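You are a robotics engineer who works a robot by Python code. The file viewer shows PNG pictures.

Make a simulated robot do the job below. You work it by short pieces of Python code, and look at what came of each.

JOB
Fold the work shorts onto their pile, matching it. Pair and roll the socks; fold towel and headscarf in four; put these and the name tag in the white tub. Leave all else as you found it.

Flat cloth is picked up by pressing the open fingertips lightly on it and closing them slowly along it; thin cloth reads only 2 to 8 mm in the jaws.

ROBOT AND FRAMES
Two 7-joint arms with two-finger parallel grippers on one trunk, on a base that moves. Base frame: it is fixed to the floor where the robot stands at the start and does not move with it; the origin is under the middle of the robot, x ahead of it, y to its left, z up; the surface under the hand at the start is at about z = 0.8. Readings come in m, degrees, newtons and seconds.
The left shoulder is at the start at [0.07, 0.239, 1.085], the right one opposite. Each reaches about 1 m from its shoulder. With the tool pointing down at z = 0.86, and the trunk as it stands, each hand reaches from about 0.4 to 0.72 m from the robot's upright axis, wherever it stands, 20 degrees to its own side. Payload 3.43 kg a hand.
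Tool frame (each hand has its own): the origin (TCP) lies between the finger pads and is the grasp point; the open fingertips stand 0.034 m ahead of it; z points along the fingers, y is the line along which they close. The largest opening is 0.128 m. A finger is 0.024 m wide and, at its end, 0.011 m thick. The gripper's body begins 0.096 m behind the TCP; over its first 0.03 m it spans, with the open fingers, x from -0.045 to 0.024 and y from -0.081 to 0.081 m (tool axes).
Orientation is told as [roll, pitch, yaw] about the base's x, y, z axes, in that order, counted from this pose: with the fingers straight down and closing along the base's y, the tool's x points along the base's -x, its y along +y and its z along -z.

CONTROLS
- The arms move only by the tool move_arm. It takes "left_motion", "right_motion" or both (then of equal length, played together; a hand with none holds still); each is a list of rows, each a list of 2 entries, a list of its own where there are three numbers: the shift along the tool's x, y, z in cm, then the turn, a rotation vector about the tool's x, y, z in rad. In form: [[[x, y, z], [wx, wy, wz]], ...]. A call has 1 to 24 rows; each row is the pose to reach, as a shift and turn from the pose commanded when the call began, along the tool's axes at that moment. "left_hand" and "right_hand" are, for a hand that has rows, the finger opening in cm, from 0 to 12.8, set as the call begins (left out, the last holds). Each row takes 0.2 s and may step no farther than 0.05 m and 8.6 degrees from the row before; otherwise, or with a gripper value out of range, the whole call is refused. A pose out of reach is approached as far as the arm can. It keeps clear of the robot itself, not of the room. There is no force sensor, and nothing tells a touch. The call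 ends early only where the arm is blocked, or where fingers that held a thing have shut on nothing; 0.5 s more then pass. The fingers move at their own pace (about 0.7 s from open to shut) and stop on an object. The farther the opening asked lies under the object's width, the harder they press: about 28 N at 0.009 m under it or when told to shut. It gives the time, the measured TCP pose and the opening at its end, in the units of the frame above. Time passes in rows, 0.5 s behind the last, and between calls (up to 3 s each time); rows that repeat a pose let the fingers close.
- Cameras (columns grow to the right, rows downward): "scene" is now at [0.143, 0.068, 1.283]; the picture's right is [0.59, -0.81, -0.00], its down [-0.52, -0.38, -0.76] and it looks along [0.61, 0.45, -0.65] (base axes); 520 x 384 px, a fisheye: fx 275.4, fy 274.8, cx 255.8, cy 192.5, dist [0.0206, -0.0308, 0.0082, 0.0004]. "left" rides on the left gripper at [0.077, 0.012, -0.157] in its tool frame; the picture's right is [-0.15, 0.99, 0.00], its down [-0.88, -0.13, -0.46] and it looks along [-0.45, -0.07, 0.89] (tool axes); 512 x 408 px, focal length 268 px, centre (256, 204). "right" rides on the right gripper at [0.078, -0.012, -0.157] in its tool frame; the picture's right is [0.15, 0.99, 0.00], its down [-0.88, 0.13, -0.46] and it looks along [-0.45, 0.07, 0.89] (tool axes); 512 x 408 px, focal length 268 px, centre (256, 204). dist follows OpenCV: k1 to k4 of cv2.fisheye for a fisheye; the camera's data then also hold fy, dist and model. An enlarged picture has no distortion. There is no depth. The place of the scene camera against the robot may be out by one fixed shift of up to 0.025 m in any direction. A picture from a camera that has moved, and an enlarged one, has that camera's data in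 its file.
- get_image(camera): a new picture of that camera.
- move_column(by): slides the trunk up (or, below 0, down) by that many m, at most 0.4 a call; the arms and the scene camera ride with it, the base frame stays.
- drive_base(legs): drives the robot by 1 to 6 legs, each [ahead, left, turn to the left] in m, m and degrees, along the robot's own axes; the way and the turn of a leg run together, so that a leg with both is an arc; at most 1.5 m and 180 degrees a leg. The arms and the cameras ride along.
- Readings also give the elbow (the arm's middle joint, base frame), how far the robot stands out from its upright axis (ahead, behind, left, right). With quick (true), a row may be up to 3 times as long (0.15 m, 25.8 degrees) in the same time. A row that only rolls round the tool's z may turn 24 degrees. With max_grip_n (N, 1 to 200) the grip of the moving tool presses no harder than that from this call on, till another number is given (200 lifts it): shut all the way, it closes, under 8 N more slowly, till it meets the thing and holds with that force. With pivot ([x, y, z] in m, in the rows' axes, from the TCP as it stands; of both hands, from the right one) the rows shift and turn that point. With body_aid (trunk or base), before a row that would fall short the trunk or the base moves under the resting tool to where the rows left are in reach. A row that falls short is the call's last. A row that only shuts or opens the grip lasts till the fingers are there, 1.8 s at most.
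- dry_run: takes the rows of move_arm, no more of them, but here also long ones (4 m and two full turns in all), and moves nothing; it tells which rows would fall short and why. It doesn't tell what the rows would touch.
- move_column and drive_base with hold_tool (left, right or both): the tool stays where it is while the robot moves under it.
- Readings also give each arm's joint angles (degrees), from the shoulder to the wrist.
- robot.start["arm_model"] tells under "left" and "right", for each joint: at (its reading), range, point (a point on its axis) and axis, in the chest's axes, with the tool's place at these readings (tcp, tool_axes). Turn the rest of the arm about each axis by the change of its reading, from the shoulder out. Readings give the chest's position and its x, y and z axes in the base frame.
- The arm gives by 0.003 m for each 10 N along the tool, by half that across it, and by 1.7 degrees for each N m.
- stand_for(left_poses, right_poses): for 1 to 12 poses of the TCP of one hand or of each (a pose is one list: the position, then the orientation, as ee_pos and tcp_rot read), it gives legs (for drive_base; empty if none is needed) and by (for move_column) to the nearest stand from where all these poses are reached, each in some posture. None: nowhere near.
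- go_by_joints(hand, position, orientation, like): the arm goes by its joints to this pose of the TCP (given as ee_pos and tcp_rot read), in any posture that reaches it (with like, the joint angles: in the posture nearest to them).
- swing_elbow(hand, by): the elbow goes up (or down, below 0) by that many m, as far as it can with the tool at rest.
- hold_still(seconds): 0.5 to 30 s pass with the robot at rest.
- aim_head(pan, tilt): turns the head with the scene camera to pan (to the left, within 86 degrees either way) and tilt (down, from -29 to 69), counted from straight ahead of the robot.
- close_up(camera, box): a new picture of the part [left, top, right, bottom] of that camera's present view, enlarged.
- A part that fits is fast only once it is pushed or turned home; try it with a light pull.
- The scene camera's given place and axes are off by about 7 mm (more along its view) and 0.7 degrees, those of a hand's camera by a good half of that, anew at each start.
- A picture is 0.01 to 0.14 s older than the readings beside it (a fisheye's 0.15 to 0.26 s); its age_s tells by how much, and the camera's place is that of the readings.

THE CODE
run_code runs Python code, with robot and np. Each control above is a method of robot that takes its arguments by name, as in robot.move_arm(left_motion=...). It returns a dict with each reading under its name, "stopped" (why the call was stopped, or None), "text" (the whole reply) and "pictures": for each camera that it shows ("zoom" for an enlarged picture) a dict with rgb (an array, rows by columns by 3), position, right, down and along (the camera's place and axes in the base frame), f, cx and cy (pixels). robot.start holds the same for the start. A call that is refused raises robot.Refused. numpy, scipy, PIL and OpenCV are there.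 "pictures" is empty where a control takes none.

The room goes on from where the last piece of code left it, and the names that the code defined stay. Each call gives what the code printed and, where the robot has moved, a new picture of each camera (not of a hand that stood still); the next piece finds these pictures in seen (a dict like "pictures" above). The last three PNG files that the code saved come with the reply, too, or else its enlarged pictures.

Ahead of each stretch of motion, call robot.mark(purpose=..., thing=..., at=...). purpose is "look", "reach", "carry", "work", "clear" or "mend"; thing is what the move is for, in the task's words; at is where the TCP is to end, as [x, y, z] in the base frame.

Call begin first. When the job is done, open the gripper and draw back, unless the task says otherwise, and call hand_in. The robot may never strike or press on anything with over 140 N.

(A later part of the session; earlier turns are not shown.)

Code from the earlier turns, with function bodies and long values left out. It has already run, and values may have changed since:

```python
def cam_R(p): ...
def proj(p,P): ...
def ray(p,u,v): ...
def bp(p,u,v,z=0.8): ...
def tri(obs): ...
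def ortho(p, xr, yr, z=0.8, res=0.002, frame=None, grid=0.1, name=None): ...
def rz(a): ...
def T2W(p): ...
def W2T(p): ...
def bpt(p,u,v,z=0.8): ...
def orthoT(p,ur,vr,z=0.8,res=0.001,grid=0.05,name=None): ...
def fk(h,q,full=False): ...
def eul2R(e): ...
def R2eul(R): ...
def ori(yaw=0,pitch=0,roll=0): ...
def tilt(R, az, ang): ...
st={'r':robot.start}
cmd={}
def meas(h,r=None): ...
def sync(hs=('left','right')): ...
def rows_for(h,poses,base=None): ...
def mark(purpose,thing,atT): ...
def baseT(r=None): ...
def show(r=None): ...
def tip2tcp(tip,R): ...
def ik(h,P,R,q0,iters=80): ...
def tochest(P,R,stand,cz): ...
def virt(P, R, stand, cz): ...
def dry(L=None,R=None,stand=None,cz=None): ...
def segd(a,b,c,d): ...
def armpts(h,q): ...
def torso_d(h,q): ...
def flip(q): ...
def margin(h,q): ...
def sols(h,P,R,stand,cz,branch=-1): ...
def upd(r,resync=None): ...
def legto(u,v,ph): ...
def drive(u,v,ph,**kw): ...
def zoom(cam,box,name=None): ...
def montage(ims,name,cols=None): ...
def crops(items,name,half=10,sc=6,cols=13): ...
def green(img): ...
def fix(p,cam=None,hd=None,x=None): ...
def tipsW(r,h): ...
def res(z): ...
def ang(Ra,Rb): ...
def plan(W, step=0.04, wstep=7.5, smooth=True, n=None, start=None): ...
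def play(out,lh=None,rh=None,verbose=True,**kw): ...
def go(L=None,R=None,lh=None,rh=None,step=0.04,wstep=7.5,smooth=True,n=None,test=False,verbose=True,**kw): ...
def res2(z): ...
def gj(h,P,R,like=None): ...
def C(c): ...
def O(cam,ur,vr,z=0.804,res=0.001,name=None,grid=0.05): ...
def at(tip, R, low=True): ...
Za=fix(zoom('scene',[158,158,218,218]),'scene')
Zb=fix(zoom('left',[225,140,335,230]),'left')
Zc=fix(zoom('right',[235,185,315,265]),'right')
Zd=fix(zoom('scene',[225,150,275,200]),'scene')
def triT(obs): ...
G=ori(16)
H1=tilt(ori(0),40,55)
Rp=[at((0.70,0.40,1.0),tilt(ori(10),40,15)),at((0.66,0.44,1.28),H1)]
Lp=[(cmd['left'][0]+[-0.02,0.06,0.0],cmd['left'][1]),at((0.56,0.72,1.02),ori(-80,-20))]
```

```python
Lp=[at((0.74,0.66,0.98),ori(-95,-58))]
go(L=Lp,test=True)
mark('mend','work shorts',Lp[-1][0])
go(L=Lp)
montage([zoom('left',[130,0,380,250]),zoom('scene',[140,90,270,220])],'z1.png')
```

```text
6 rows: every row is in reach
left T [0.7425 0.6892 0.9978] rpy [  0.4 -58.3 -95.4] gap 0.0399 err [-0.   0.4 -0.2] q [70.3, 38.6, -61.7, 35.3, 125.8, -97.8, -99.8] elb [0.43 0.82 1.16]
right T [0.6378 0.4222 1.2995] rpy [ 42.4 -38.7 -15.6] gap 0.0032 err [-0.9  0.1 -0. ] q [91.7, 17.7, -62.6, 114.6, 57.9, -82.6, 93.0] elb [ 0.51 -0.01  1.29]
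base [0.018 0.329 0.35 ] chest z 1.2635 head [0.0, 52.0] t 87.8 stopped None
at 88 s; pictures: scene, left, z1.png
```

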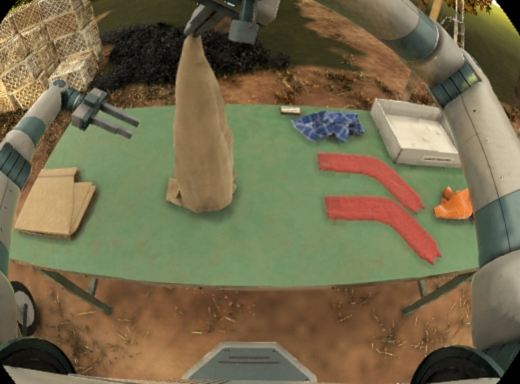

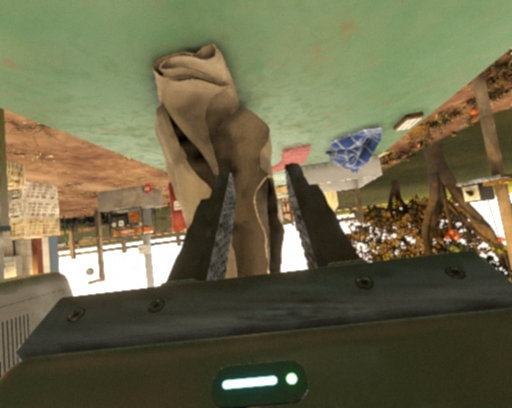

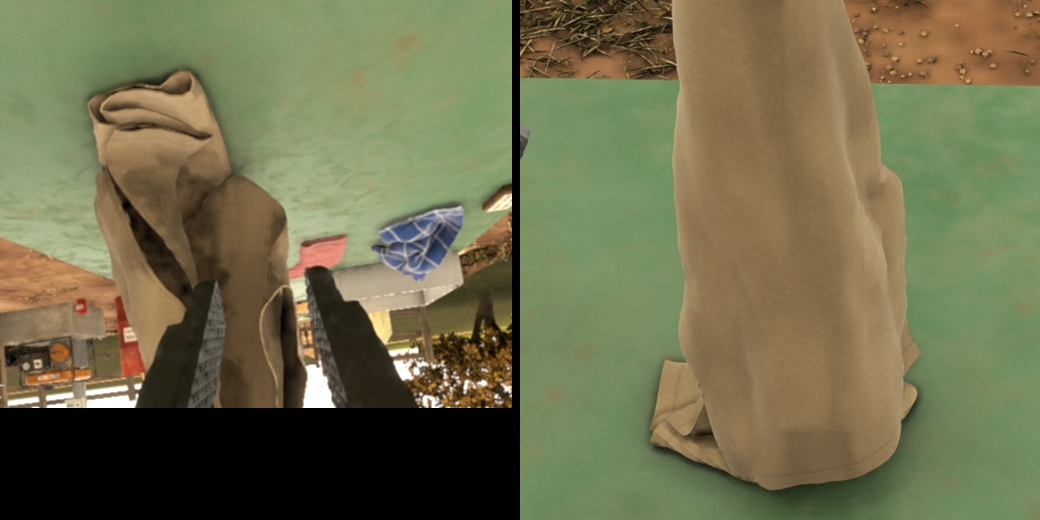

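```python
def flipv(p):
    q=dict(p); h,w=p['rgb'].shape[:2]; q['rgb']=np.ascontiguousarray(p['rgb'][::-1,::-1]); q['right']=-np.array(p['right']); q['down']=-np.array(p['down']); q['cx']=w-1-p['cx']; q['cy']=h-1-p['cy']; return q
def gam(p,g=0.6):
    q=dict(p); q['rgb']=(255*(p['rgb']/255.)**g).astype(np.uint8); return q
def ZZ(cam,box): return fix(zoom(cam,box),cam)
Za=flipv(ZZ('left',[180,95,330,275])); Zb=ZZ('scene',[195,100,265,170])
montage([gam(Za),Zb],'z1.png')
```

```text
at 90 s; pictures: z1.png
```

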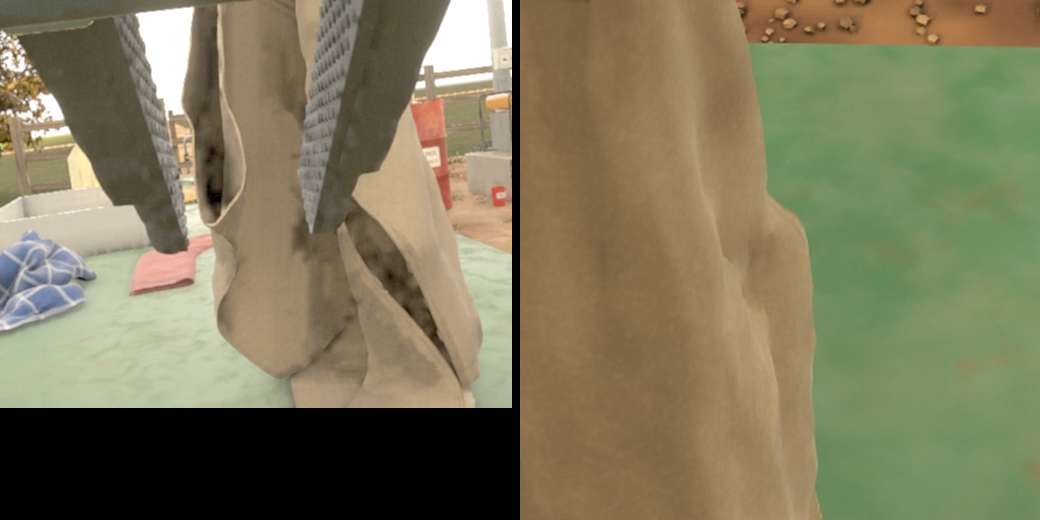

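```python
print(triT([(Za,212,226),(Zb,275,212)]))
d=ray(Za,212,226); o=Za['position']
for t in (0.3,0.33,0.36,0.39,0.42,0.45):
    X=o+t*d; print(W2T(X).round(3),proj(Zb,X).round(),proj(C('scene'),X).round(), round(np.linalg.norm(W2T(X)-[0.66,0.44,1.28]),3))
for uv in[(245,175),(220,80),(183,105),(220,330),(290,380)]:
    d=ray(Za,*uv); print(uv,[W2T(o+d*t).round(3) for t in(0.34,0.42)])
```

```text
(array([0.7519, 0.3935, 0.9436]), [[np.float64(-22.9), np.float64(-20.5)], [np.float64(-10.4), np.float64(61.1)]])
[0.747 0.568 0.958] [-190.  247.] [168. 134.] 0.358
[0.745 0.539 0.952] [-111.  262.] [178. 135.] 0.353
[0.744 0.509 0.947] [-33. 277.] [188. 137.] 0.351
[0.742 0.48  0.941] [ 44. 292.] [199. 139.] 0.351
[0.74  0.45  0.936] [120. 307.] [209. 140.] 0.354
[0.738 0.421 0.93 ] [195. 322.] [220. 142.] 0.359
(245, 175) [array([0.723, 0.527, 0.976]), array([0.713, 0.448, 0.967])]
(220, 80) [array([0.729, 0.525, 1.03 ]), array([0.721, 0.445, 1.034])]
(183, 105) [array([0.751, 0.523, 1.019]), array([0.748, 0.443, 1.02 ])]
(220, 330) [array([0.749, 0.543, 0.896]), array([0.745, 0.468, 0.869])]
(290, 380) [array([0.717, 0.558, 0.868]), array([0.706, 0.487, 0.835])]
at 90 s; pictures: none, as the robot has not moved
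```

```python
H2=tilt(ori(-10),50,25)
Rp=[at((0.55,0.30,1.16),tilt(ori(-5),45,40)),at((0.48,0.20,0.97),H2)]
Lp=[at((0.74,0.66,1.0),ori(-85,-35)),at((0.74,0.55,1.0),ori(-70,-12))]
go(L=Lp,R=Rp,test=True)
mark('mend','work shorts',Rp[-1][0])
go(L=Lp,R=Rp,step=0.035)
Za=ZZ('left',[120,30,400,260]); Zb=ZZ('scene',[150,130,320,270])
montage([Za,Zb],'z1.png')
```

```text
11 rows: every row is in reach
left T [0.7378 0.5565 1.0332] rpy [  0.2 -12.2 -70.2] gap 0.0399 err [ 0.2 -0.2 -0.1] q [85.6, 37.3, -81.9, 80.9, 91.0, -83.8, -27.4] elb [0.45 0.81 1.24]
right T [0.4709 0.1888 1.001 ] rpy [ 22.3 -12.2 -12.5] gap 0.0032 err [ 0.1 -0.2  0.2] q [63.1, 50.2, -67.8, 143.4, 64.6, -84.0, 97.9] elb [ 0.36 -0.22  1.14]
base [0.018 0.329 0.35 ] chest z 1.2638 head [0.0, 52.0] t 93.6 stopped None
at 94 s; pictures: scene, right, left, z1.png
```

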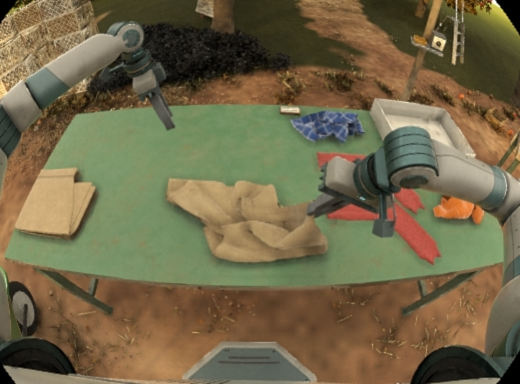

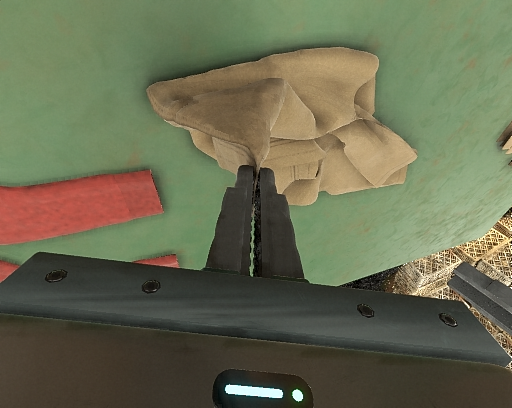

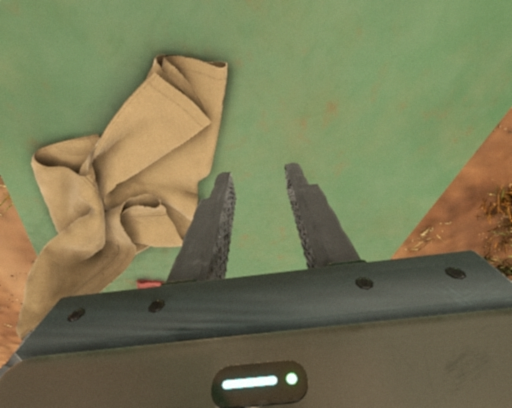

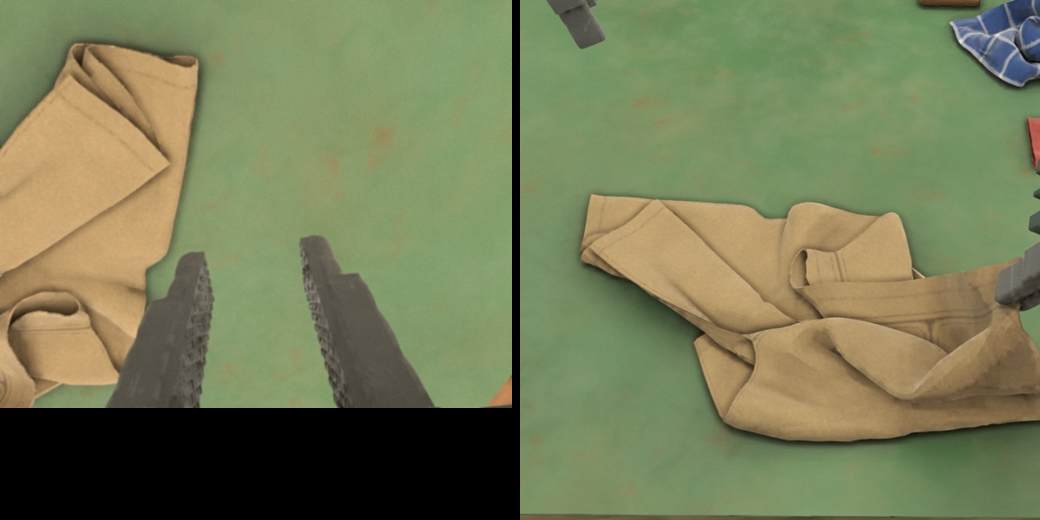

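```python
Za=ZZ('left',[95,175,195,255]); Zb=ZZ('scene',[225,175,285,235]); Zc=ZZ('right',[255,120,355,210])
montage([Za,Zb,Zc],'z1.png')
```

```text
at 94 s; pictures: z1.png
```

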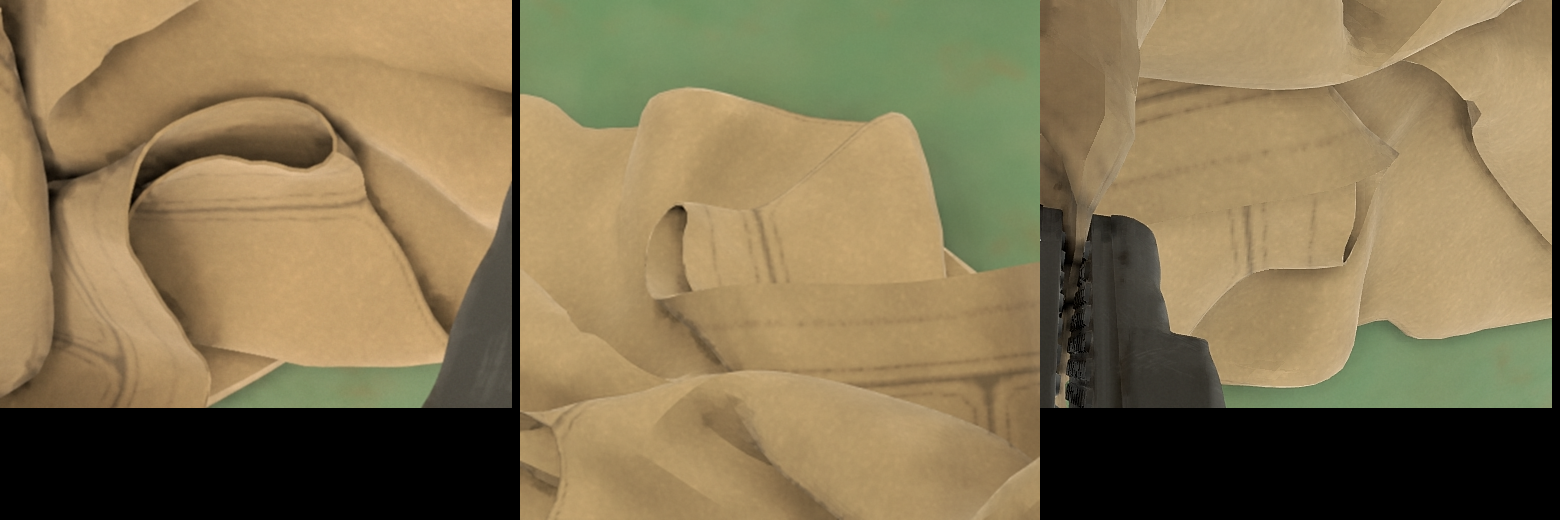

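```python
def triT(obs):
    X,e=tri(obs); return W2T(X).round(4),np.abs(np.array(e)).max().item()
print('corner',triT([(Za,334,152),(Zb,165,205),(Zc,304,264)]))
print('seam/band',triT([(Za,365,192),(Zb,240,210),(Zc,213,275)]))
print('seam low',triT([(Za,447,348),(Zb,372,115),(Zc,190,383)]))
def epi(pa,uv,pb,ts):
    d=ray(pa,*uv); o=pa['position']
    for t in ts: X=o+d*t; print(W2T(X).round(3),[proj(p,X).round() for p in pb])
epi(Za,(225,157),[Zb,Zc],np.arange(0.36,0.44,0.015)); print()
epi(Za,(265,97),[Zb,Zc],np.arange(0.36,0.44,0.015)); print()
epi(Za,(135,160),[Zb,Zc],np.arange(0.35,0.44,0.015))
```

```text
corner (array([0.6247, 0.3592, 0.824 ]), 4.3)
seam/band (array([0.6321, 0.33  , 0.8103]), 5.7)
seam low (array([0.6576, 0.292 , 0.8432]), 44.4)
[0.62  0.429 0.91 ] [array([-41.,  77.]), array([618., 366.])]
[0.616 0.419 0.899] [array([-12., 103.]), array([576., 343.])]
[0.613 0.41  0.888] [array([ 17., 130.]), array([534., 321.])]
[0.609 0.4   0.877] [array([ 45., 156.]), array([494., 298.])]
[0.605 0.39  0.867] [array([ 72., 181.]), array([453., 277.])]
[0.602 0.381 0.856] [array([ 99., 207.]), array([413., 255.])]

[0.627 0.44  0.899] [array([-65.,  82.]), array([615., 352.])]
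[0.623 0.431 0.887] [array([-37., 109.]), array([574., 330.])]
[0.62  0.422 0.876] [array([-10., 135.]), array([535., 308.])]
[0.616 0.412 0.865] [array([ 17., 160.]), array([495., 286.])]
[0.613 0.403 0.853] [array([ 43., 185.]), array([457., 264.])]
[0.61  0.394 0.842] [array([ 68., 210.]), array([419., 243.])]

[0.604 0.437 0.923] [array([-70.,  86.]), array([681., 352.])]
[0.6   0.427 0.913] [array([-41., 115.]), array([639., 327.])]
[0.596 0.417 0.902] [array([-11., 144.]), array([596., 302.])]
[0.591 0.408 0.891] [array([ 17., 172.]), array([555., 277.])]
[0.587 0.398 0.881] [array([ 46., 199.]), array([513., 253.])]
[0.582 0.388 0.87 ] [array([ 73., 226.]), array([472., 228.])]
[0.578 0.379 0.86 ] [array([101., 253.]), array([431., 204.])]
at 94 s; pictures: none, as the robot has not moved
```

```python
G=ori(-170)
Lp=[at((0.65,0.40,0.90),ori(-150)),at((0.614,0.354,0.85),G),at((0.614,0.354,0.812),G)+(0.015,)]
go(L=Lp,test=True)
mark('mend','work shorts',Lp[-1][0])
go(L=Lp,lh=5)
montage([zoom('left',[170,90,350,230]),zoom('scene',[215,165,295,245]),zoom('right',[255,120,355,210])],'z1.png')
```

```text
16 rows: every row is in reach
left T [0.6138 0.3536 0.8458] rpy [-1.000e-01 -0.000e+00 -1.697e+02] gap 0.05 err [-0.2 -0.4 -0.2] q [75.2, 16.5, -96.3, 89.6, 75.4, -79.7, -94.7] elb [0.49 0.66 1.15]
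right T [0.471  0.188  1.0009] rpy [ 22.3 -12.2 -12.5] gap 0.0032 err [ 0.2 -1.   0.1] q [63.1, 50.2, -67.8, 143.3, 64.7, -84.0, 97.9] elb [ 0.36 -0.22  1.14]
base [0.018 0.329 0.35 ] chest z 1.2634 head [0.0, 52.0] t 98.0 stopped None
at 98 s; pictures: scene, left, z1.png
```

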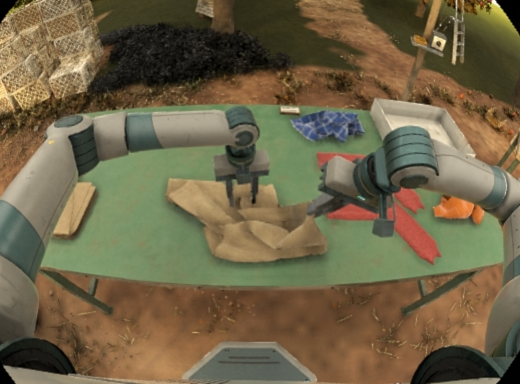

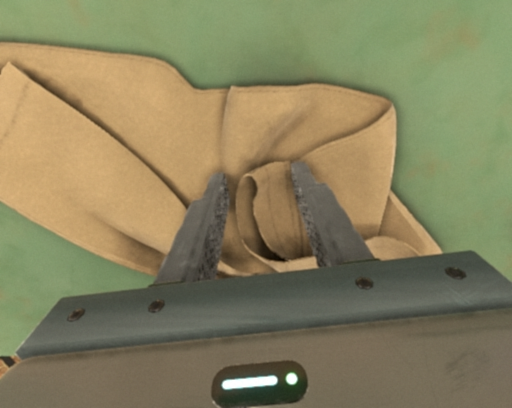

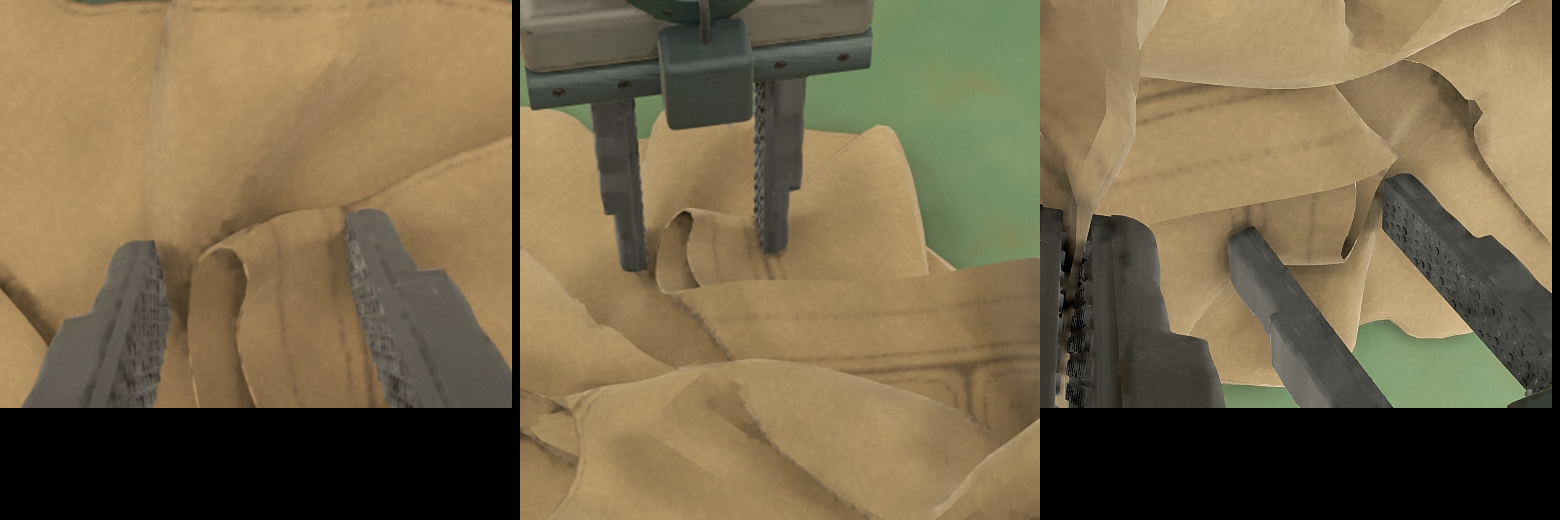

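```python
mark('mend','work shorts',(0.616,0.34,0.844))
go(L=[at((0.616,0.339,0.8095),G)],lh=0,n=4,max_grip_n=30)
Lp=[at((0.60,0.38,0.93),ori(-160))]; Rp=[at((0.49,0.20,1.0),tilt(ori(0),60,25))]
go(L=Lp,R=Rp,step=0.025)
montage([zoom('left',[170,90,350,230]),zoom('scene',[190,130,320,260])],'z1.png')
```

```text
left T [0.6166 0.3396 0.8442] rpy [-3.000e-01 -1.000e-01 -1.697e+02] gap 0.0034 err [0.6 0.6 0.7] q [75.0, 14.5, -96.1, 87.5, 75.5, -79.9, -94.9] elb [0.5  0.65 1.15]
right T [0.471  0.188  1.0009] rpy [ 22.3 -12.2 -12.5] gap 0.0032 err [ 0.2 -1.   0.1] q [63.1, 50.2, -67.8, 143.3, 64.7, -84.0, 97.9] elb [ 0.36 -0.22  1.14]
base [0.018 0.329 0.35 ] chest z 1.2635 head [0.0, 52.0] t 99.1 stopped None
left T [0.5995 0.3803 0.9642] rpy [ 1.000e-01 -1.000e-01 -1.599e+02] gap 0.0034 err [-0.5  0.3  0.2] q [83.5, 22.1, -90.6, 100.4, 83.5, -87.8, -81.8] elb [0.49 0.7  1.22]
right T [0.483  0.1874 1.0313] rpy [ 21.8 -12.   -2.4] gap 0.0032 err [ 0.1 -0.2  0.5] q [67.5, 50.9, -65.6, 139.2, 75.2, -82.2, 84.4] elb [ 0.37 -0.22  1.16]
base [0.018 0.329 0.35 ] chest z 1.2637 head [0.0, 52.0] t 100.9 stopped None
at 101 s; pictures: scene, right, left, z1.png
```

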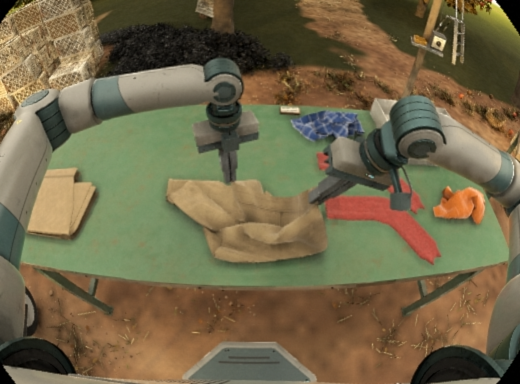

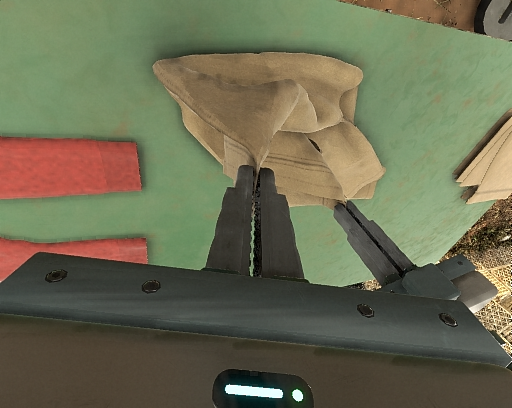

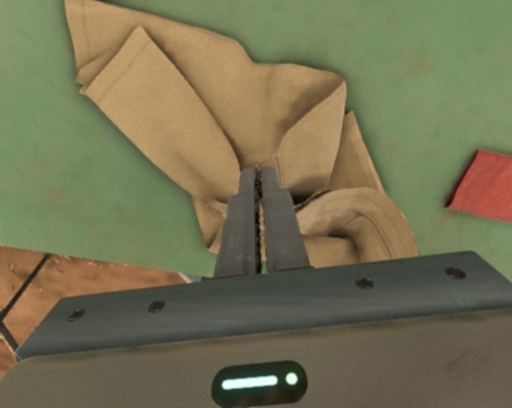

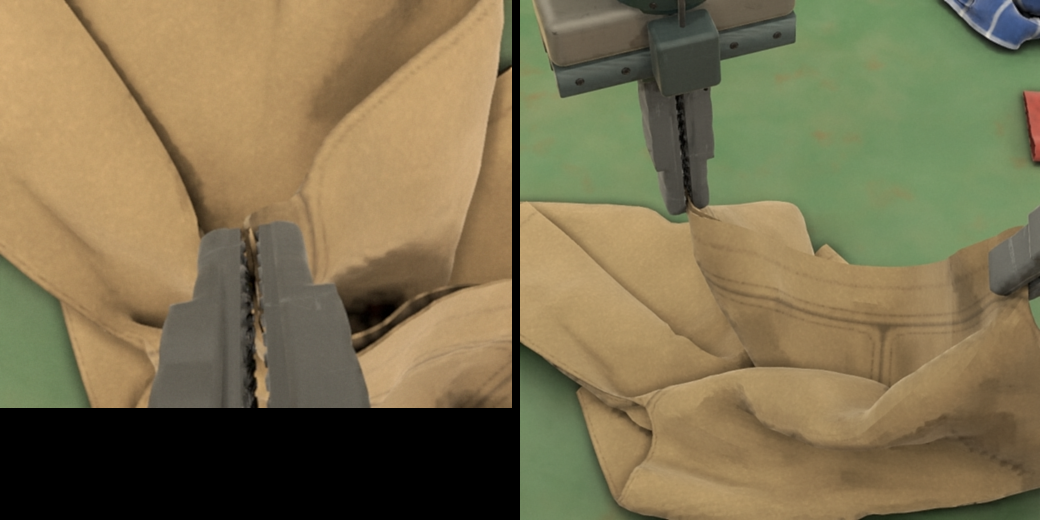

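```python
HL=ori(-90,-15); HR=tilt(ori(45),90,35)
Lp=[at((0.56,0.51,1.08),ori(-115,-8)),at((0.52,0.575,1.19),HL)]; Rp=[at((0.52,0.22,1.09),tilt(ori(25),80,30)),at((0.52,0.235,1.19),HR)]
go(L=Lp,R=Rp,test=True)
mark('mend','work shorts',Lp[-1][0])
go(L=Lp,R=Rp,step=0.03)
mark('mend','work shorts',Lp[-1][0]+[0,0,0.12])
upd(robot.move_column(by=0.12),('left','right')); show()
```

```text
10 rows: every row is in reach
left T [0.5198 0.5851 1.2219] rpy [ -0.1 -15.  -89.8] gap 0.0034 err [-0.2  1.3 -0.9] q [102.2, 56.1, -74.5, 115.3, 114.6, -96.2, -25.3] elb [0.34 0.91 1.33]
right T [0.52   0.2157 1.2177] rpy [ 26.6 -23.9  38.9] gap 0.0032 err [-0.   0.2 -0.2] q [81.7, 45.2, -52.5, 119.5, 109.3, -86.0, 32.8] elb [ 0.41 -0.19  1.24]
base [0.018 0.329 0.35 ] chest z 1.2639 head [0.0, 52.0] t 105.1 stopped None
left T [0.5201 0.5847 1.3412] rpy [ -0.1 -15.  -89.8] gap 0.0034 err [0. 0. 0.] q [102.8, 56.1, -75.3, 115.3, 114.8, -95.8, -25.5] elb [0.34 0.91 1.45]
right T [0.5201 0.2155 1.3369] rpy [ 26.6 -23.9  38.9] gap 0.0032 err [0. 0. 0.] q [82.4, 45.6, -53.5, 119.5, 109.6, -85.2, 32.5] elb [ 0.41 -0.19  1.36]
base [0.018 0.329 0.35 ] chest z 1.3832 head [0.0, 52.0] t 107.3 stopped None
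at 107 s; pictures: scene, right, left
```

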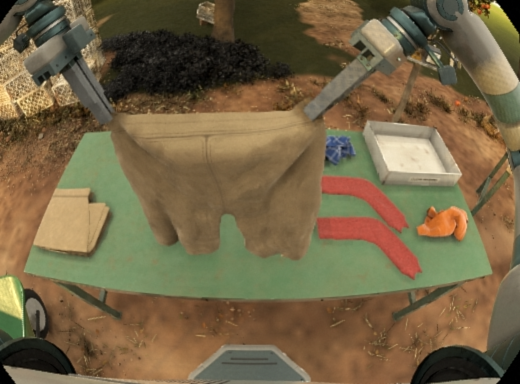

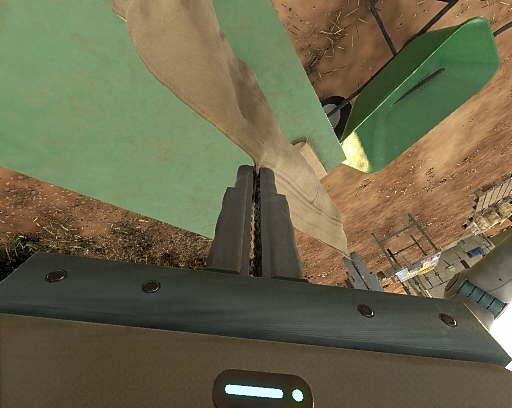

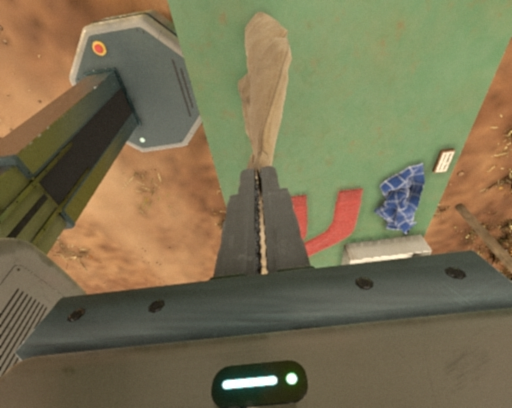

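```python
def pair(u,vc,z,RL,RR,d=0.345): return at((u,vc+d/2,z),RL),at((u,vc-d/2,z),RR)
W=[pair(0.45,0.45,1.305,ori(-90,-20),tilt(ori(50),90,38)),pair(0.46,0.47,1.25,ori(-90,-20),tilt(ori(45),90,38)),pair(0.67,0.47,1.05,ori(-90,-15),tilt(ori(25),90,35))]
Lp,Rp=zip(*W)
go(L=Lp,R=Rp,test=True)
```

```text
13 rows: every row is in reach
at 111 s; pictures: scene
```

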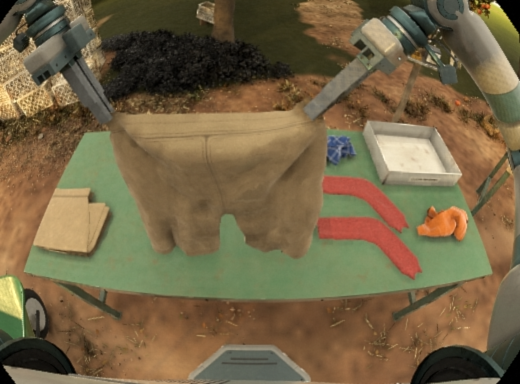

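```python
W=[pair(0.42,0.465,1.305,ori(-90,-20),tilt(ori(50),90,38)),pair(0.47,0.47,1.25,ori(-90,-20),tilt(ori(45),90,38)),pair(0.68,0.47,1.04,ori(-90,-15),tilt(ori(25),90,35))]
Lp,Rp=zip(*W)
go(L=Lp,R=Rp,test=True,step=0.03)
mark('mend','work shorts',Lp[-1][0])
go(L=Lp,R=Rp,step=0.03)
```

```text
18 rows: every row is in reach
left T [0.6819 0.6498 1.0734] rpy [  0.1 -15.2 -90.3] gap 0.0034 err [ 1.9 -1.5  0.6] q [78.9, 49.8, -84.5, 85.7, 95.5, -77.6, -56.6] elb [0.38 0.88 1.33]
right T [0.6815 0.2783 1.0684] rpy [ 32.1 -14.2  21.4] gap 0.0032 err [1.5 0.3 0.5] q [64.2, 30.8, -66.4, 88.0, 89.6, -71.0, 23.3] elb [ 0.44 -0.1   1.23]
base [0.018 0.329 0.35 ] chest z 1.3843 head [0.0, 52.0] t 119.0 stopped None
at 119 s; pictures: scene, right, left
```

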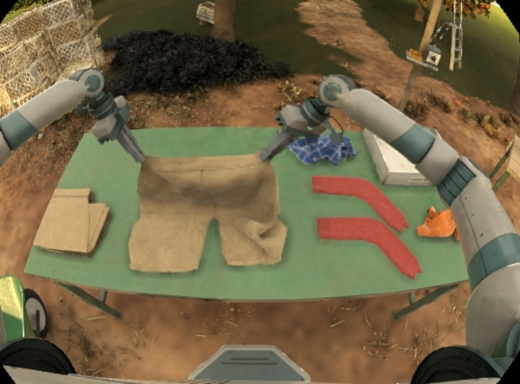

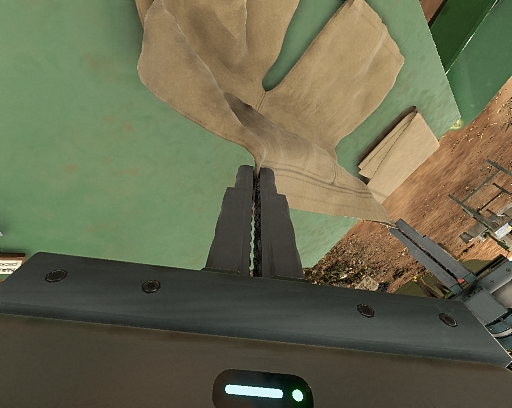

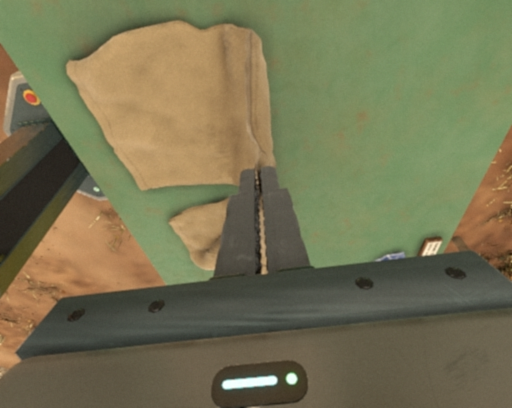

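```python
mark('mend','work shorts',cmd['left'][0])
drive(0.19,0.47,0,hold_tool='both'); show()
W=[pair(0.84,0.47,0.90,ori(-90,-10),tilt(ori(10),90,35),0.35),pair(0.94,0.47,0.818,tilt(ori(-90,-5),0,4),tilt(ori(0,-6),90,35),0.35)]
Lp,Rp=zip(*W)
go(L=Lp,R=Rp,test=True,step=0.03)
```

```text
left T [0.6824 0.65   1.0743] rpy [  0.2 -15.1 -90. ] gap 0.0034 err [0. 0. 0.] q [78.0, 51.1, -88.4, 124.6, 83.4, -73.3, -17.1] elb [0.55 1.03 1.32]
right T [0.6825 0.278  1.0693] rpy [ 32.3 -13.8  21. ] gap 0.0032 err [0. 0. 0.] q [53.6, 59.4, -63.3, 120.9, 92.2, -65.5, 27.8] elb [ 0.47 -0.12  1.25]
base [ 0.194  0.474 -0.25 ] chest z 1.3829 head [0.0, 52.0] t 124.1 stopped None
12 rows: every row is in reach
at 124 s; pictures: scene
```

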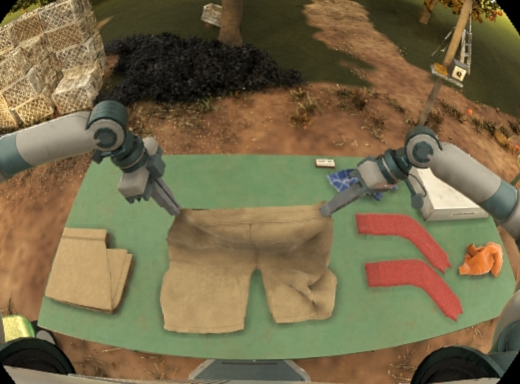

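```python
mark('mend','work shorts',Lp[-1][0])
go(L=Lp,R=Rp,step=0.03)
z=ZZ('scene',[140,160,360,350])
montage([z,orthoT(z,(0.40,1.0),(0.1,0.85),0.805,0.0011)],'o.png')
```

```text
left T [0.9367 0.6481 0.8514] rpy [  4.   -4.8 -90.2] gap 0.0036 err [-0.9  0.2 -0.4] q [66.5, 19.4, -91.9, 52.4, 79.4, -62.6, -55.2] elb [0.64 0.82 1.22]
right T [0.9356 0.2753 0.8462] rpy [35.  -4.9 -3.3] gap 0.0032 err [-0.8 -0.3  0.5] q [53.2, 24.7, -62.8, 44.3, 95.9, -60.9, 3.2] elb [0.59 0.08 1.16]
base [ 0.194  0.474 -0.25 ] chest z 1.3837 head [0.0, 52.0] t 128.6 stopped None
at 129 s; pictures: scene, right, left, o.png
```

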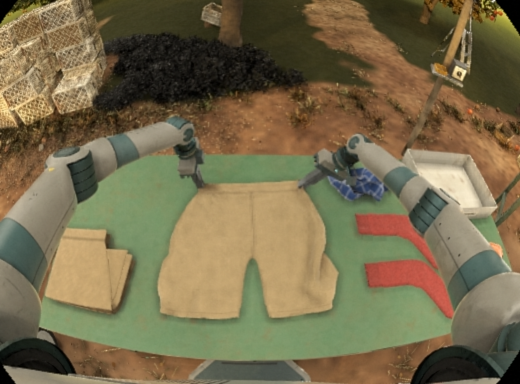

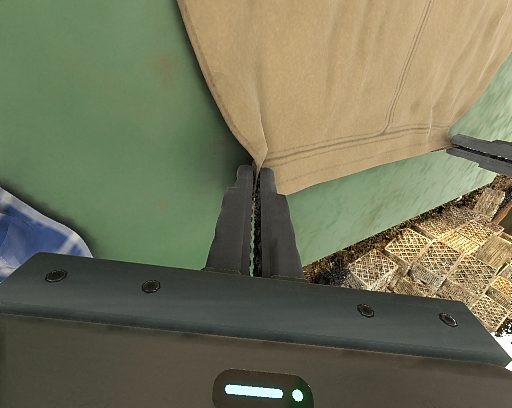

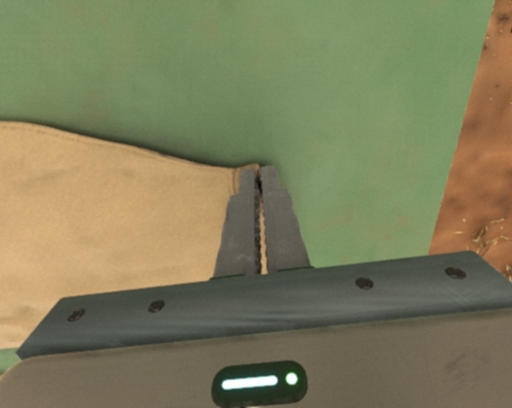

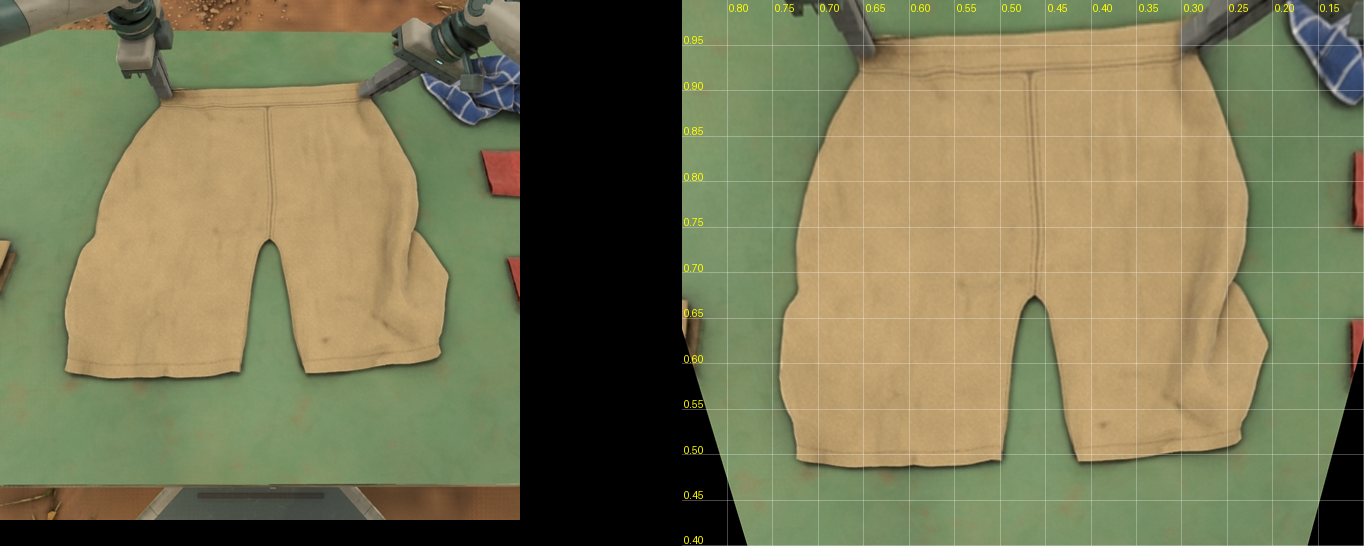

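```python
Rr=cmd['right'][1]
Rp=[at((0.94,0.265,0.838),Rr)+(0.015,),at((0.85,0.25,0.92),tilt(ori(0,-6),90,20)),at((0.515,0.28,0.86),ori(0,-10))]
go(R=Rp,test=True)
mark('mend','work shorts',Rp[-1][0])
go(R=Rp,rh=3.2)
Za=ZZ('right',[120,60,400,260]); 
montage([Za,ZZ('scene',[240,200,360,330])],'z1.png')
```

```text
15 rows: every row is in reach
left T [0.9365 0.6483 0.8514] rpy [  4.   -4.8 -90.2] gap 0.0036 err [-1.1  0.3 -0.4] q [66.5, 19.3, -91.9, 52.0, 79.5, -62.7, -55.5] elb [0.64 0.82 1.22]
right T [0.5086 0.2801 0.8929] rpy [ -0.2 -10.    0.1] gap 0.0321 err [-0.5  0.1 -0.6] q [37.8, 46.8, -89.8, 140.9, 27.8, -93.9, 91.6] elb [ 0.46 -0.06  1.13]
base [ 0.194  0.474 -0.25 ] chest z 1.3829 head [0.0, 52.0] t 132.9 stopped None
at 133 s; pictures: scene, right, z1.png
```

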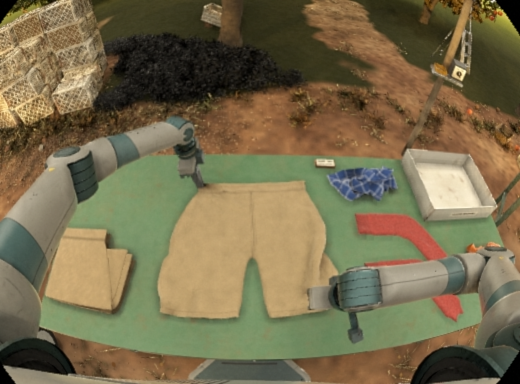

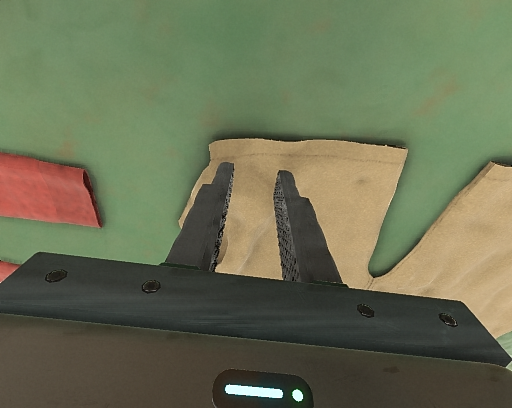

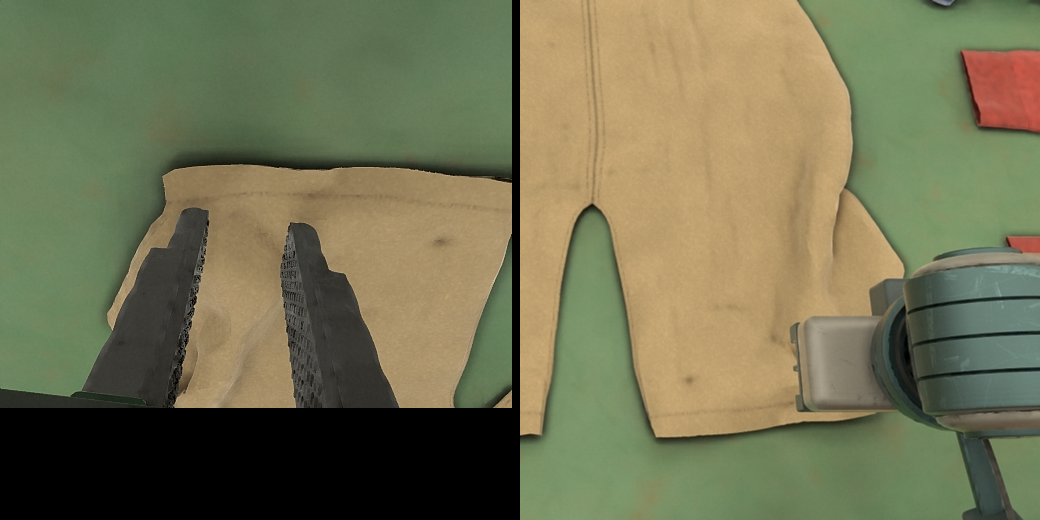

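```python
montage([gam(ZZ('right',[160,120,260,260]),0.8),gam(ZZ('scene',[295,225,350,295]),0.9),gam(ZZ('scene',[145,235,205,325]),0.9)],'z1.png')
```

```text
at 133 s; pictures: z1.png
```

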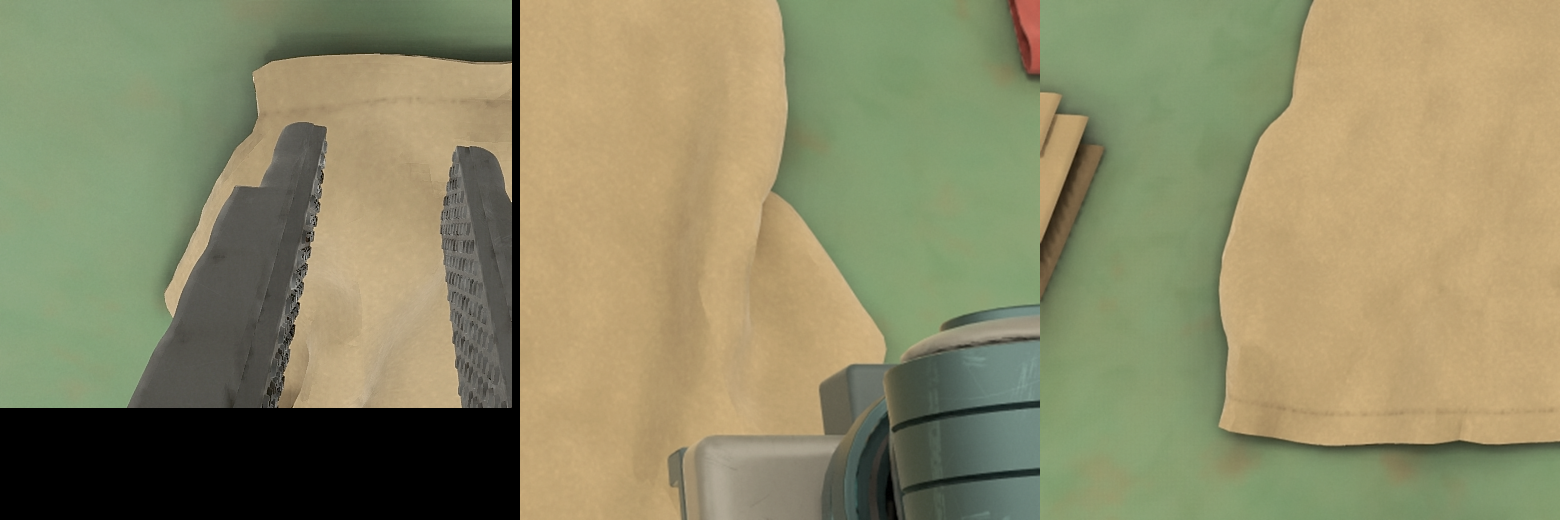

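```python
G=tilt(ori(95),5,12)
Rp=[at((0.512,0.268,0.84),tilt(ori(85),5,12)),at((0.516,0.266,0.809),G)+(0.012,)]
go(R=Rp,test=True)
mark('mend','work shorts',Rp[-1][0])
go(R=Rp,rh=4,verbose=False)
go(R=[at((0.528,0.267,0.808),G)],rh=0,n=3,max_grip_n=30)
Rp=[at((0.535,0.275,0.87),G),at((0.54,0.30,0.955),G)]
go(R=Rp,step=0.025)
montage([ZZ('right',[120,30,400,260]),ZZ('scene',[240,190,370,330])],'z1.png')
```

```text
14 rows: every row is in reach
left T [0.9365 0.6481 0.8515] rpy [  4.   -4.8 -90.2] gap 0.0036 err [-1.2  0.1 -0.3] q [66.5, 19.3, -91.9, 52.1, 79.5, -62.7, -55.4] elb [0.64 0.82 1.22]
right T [0.5202 0.2668 0.8408] rpy [-11.9  -0.1  94.9] gap 0.0 err [-0.7  0.4 -0.5] q [56.8, 44.8, -119.5, 133.3, 21.7, -76.1, 12.2] elb [ 0.53 -0.05  1.19]
base [ 0.194  0.474 -0.25 ] chest z 1.383 head [0.0, 52.0] t 137.2 stopped None
!! clock: 138.5
left_ee_pos: [0.6113, 0.9611, 0.8514]
left_tcp_rot: [4.0, -4.8, -67.4]
left_finger_gap: 0.0036
left_joint angles: [66.5, 19.4, -91.9, 52.1, 79.5, -62.7, -55.4]
left_elbow: [0.273, 1.009, 1.217]
right_ee_pos: [0.3793, 0.4654, 0.9317]
right_tcp_rot: [-11.9, -0.1, 117.7]
right_finger_gap: 0.0
right_joint angles: [65.3, 44.2, -115.3, 144.3, 32.7, -84.9, 14.0]
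right_elbow: [0.528, 0.175, 1.233]
right hand out of reach, approached as far as the arm can: row 5 (row 5: joint 4 at its end (1 is at the shoulder); short by 0.015 m and 0.0 degrees)
right joints allow a turn about the tool's z
left T [0.9365 0.6483 0.8514] rpy [  4.   -4.8 -90.2] gap 0.0036 err [-1.1  0.3 -0.4] q [66.5, 19.4, -91.9, 52.1, 79.5, -62.7, -55.4] elb [0.64 0.82 1.22]
right T [0.5303 0.2816 0.9317] rpy [-11.9  -0.1  94.9] gap 0.0 err [ -2.7 -17.8 -56.6] q [65.3, 44.2, -115.3, 144.3, 32.7, -84.9, 14.0] elb [ 0.55 -0.04  1.23]
base [ 0.194  0.474 -0.25 ] chest z 1.3829 head [0.0, 52.0] t 138.5 stopped None
Traceback (most recent call last):
  File "code59", line 9, in <module>
    go(R=Rp,step=0.025)
    ~~^^^^^^^^^^^^^^^^^
  File "code14", line 53, in go
    return play(out,lh,rh,verbose,**kw)
  File "code14", line 42, in play
    print('!!',r['text'][:600]); show(); raise RuntimeError('move fell short or was stopped')
                                         ^^^^^^^^^^^^^^^^^^^^^^^^^^^^^^^^^^^^^^^^^^^^^^^^^^^^
RuntimeError: move fell short or was stopped
at 139 s; pictures: scene, right
```

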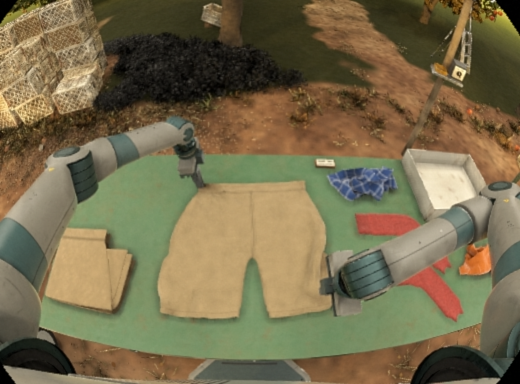

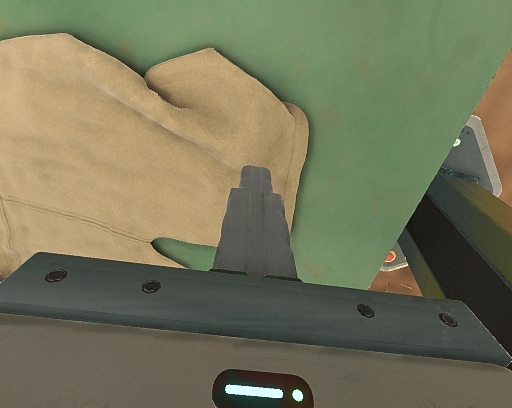

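```python
sync(('right',))
Zc=ZZ('right',[190,30,330,200])
print(triT([(C('right'),212,47),(Za,110,318)]),triT([(C('right'),146,78),(C('scene'),326,252)]))
montage([Zc,orthoT(Zc,(0.46,0.72),(0.17,0.40),0.808,0.0005,0.02),orthoT(Za,(0.46,0.72),(0.17,0.40),0.808,0.0005,0.02)],'z1.png')
```

```text
(array([0.6224, 0.2039, 0.7988]), 2.9) (array([0.6808, 0.2423, 0.8209]), 4.3)
at 139 s; pictures: z1.png
```

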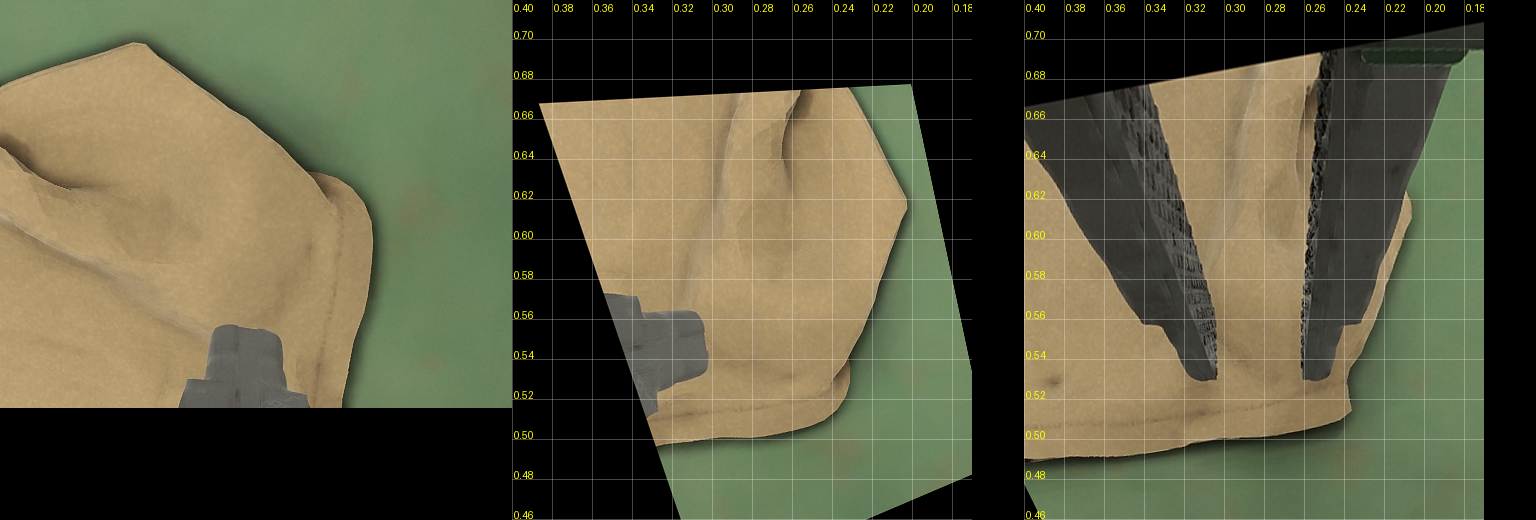

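```python
def pinch_check(h,lo=0.0012):
    g=st['r'][h+'_finger_gap']; print(h,'gap',g)
    if g<lo: raise RuntimeError(h+' holds nothing')
G=ori(5)
Rp=[at((0.513,0.288,0.83),G),at((0.512,0.288,0.801),G)+(0.012,)]
mark('mend','work shorts',Rp[-1][0])
go(R=Rp,rh=4.4,verbose=True)
go(R=[cmd['right']],rh=0,n=1,max_grip_n=30,verbose=False); pinch_check('right')
Rp=[at((0.525,0.29,0.87),G),at((0.54,0.30,0.94),ori(5,3))]
go(R=Rp,step=0.025)
montage([ZZ('right',[120,30,400,260]),ZZ('scene',[240,190,370,330])],'z1.png')
```

```text
left T [0.9363 0.6483 0.8518] rpy [  4.   -4.8 -90.2] gap 0.0036 err [-1.3  0.3  0. ] q [66.4, 19.3, -91.9, 52.0, 79.5, -62.6, -55.5] elb [0.64 0.82 1.22]
right T [0.5124 0.2878 0.8374] rpy [ 0.  -0.2  5.2] gap 0.0439 err [ 0.4 -0.2  2.4] q [41.6, 44.4, -94.1, 128.8, 38.6, -83.7, 83.6] elb [ 0.48 -0.04  1.14]
base [ 0.194  0.474 -0.25 ] chest z 1.3836 head [0.0, 52.0] t 141.9 stopped None
right gap 0.0025
left T [0.9367 0.6484 0.8513] rpy [  4.   -4.8 -90.2] gap 0.0036 err [-0.9  0.5 -0.5] q [66.5, 19.4, -91.9, 52.3, 79.5, -62.7, -55.3] elb [0.64 0.82 1.22]
right T [0.5411 0.3    0.9743] rpy [-0.3  2.9  5. ] gap 0.0025 err [-0.7 -0.1  0.3] q [54.7, 43.0, -84.8, 139.2, 61.3, -96.8, 88.5] elb [ 0.54 -0.03  1.19]
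base [ 0.194  0.474 -0.25 ] chest z 1.3824 head [0.0, 52.0] t 145.0 stopped None
at 145 s; pictures: scene, right, z1.png
```

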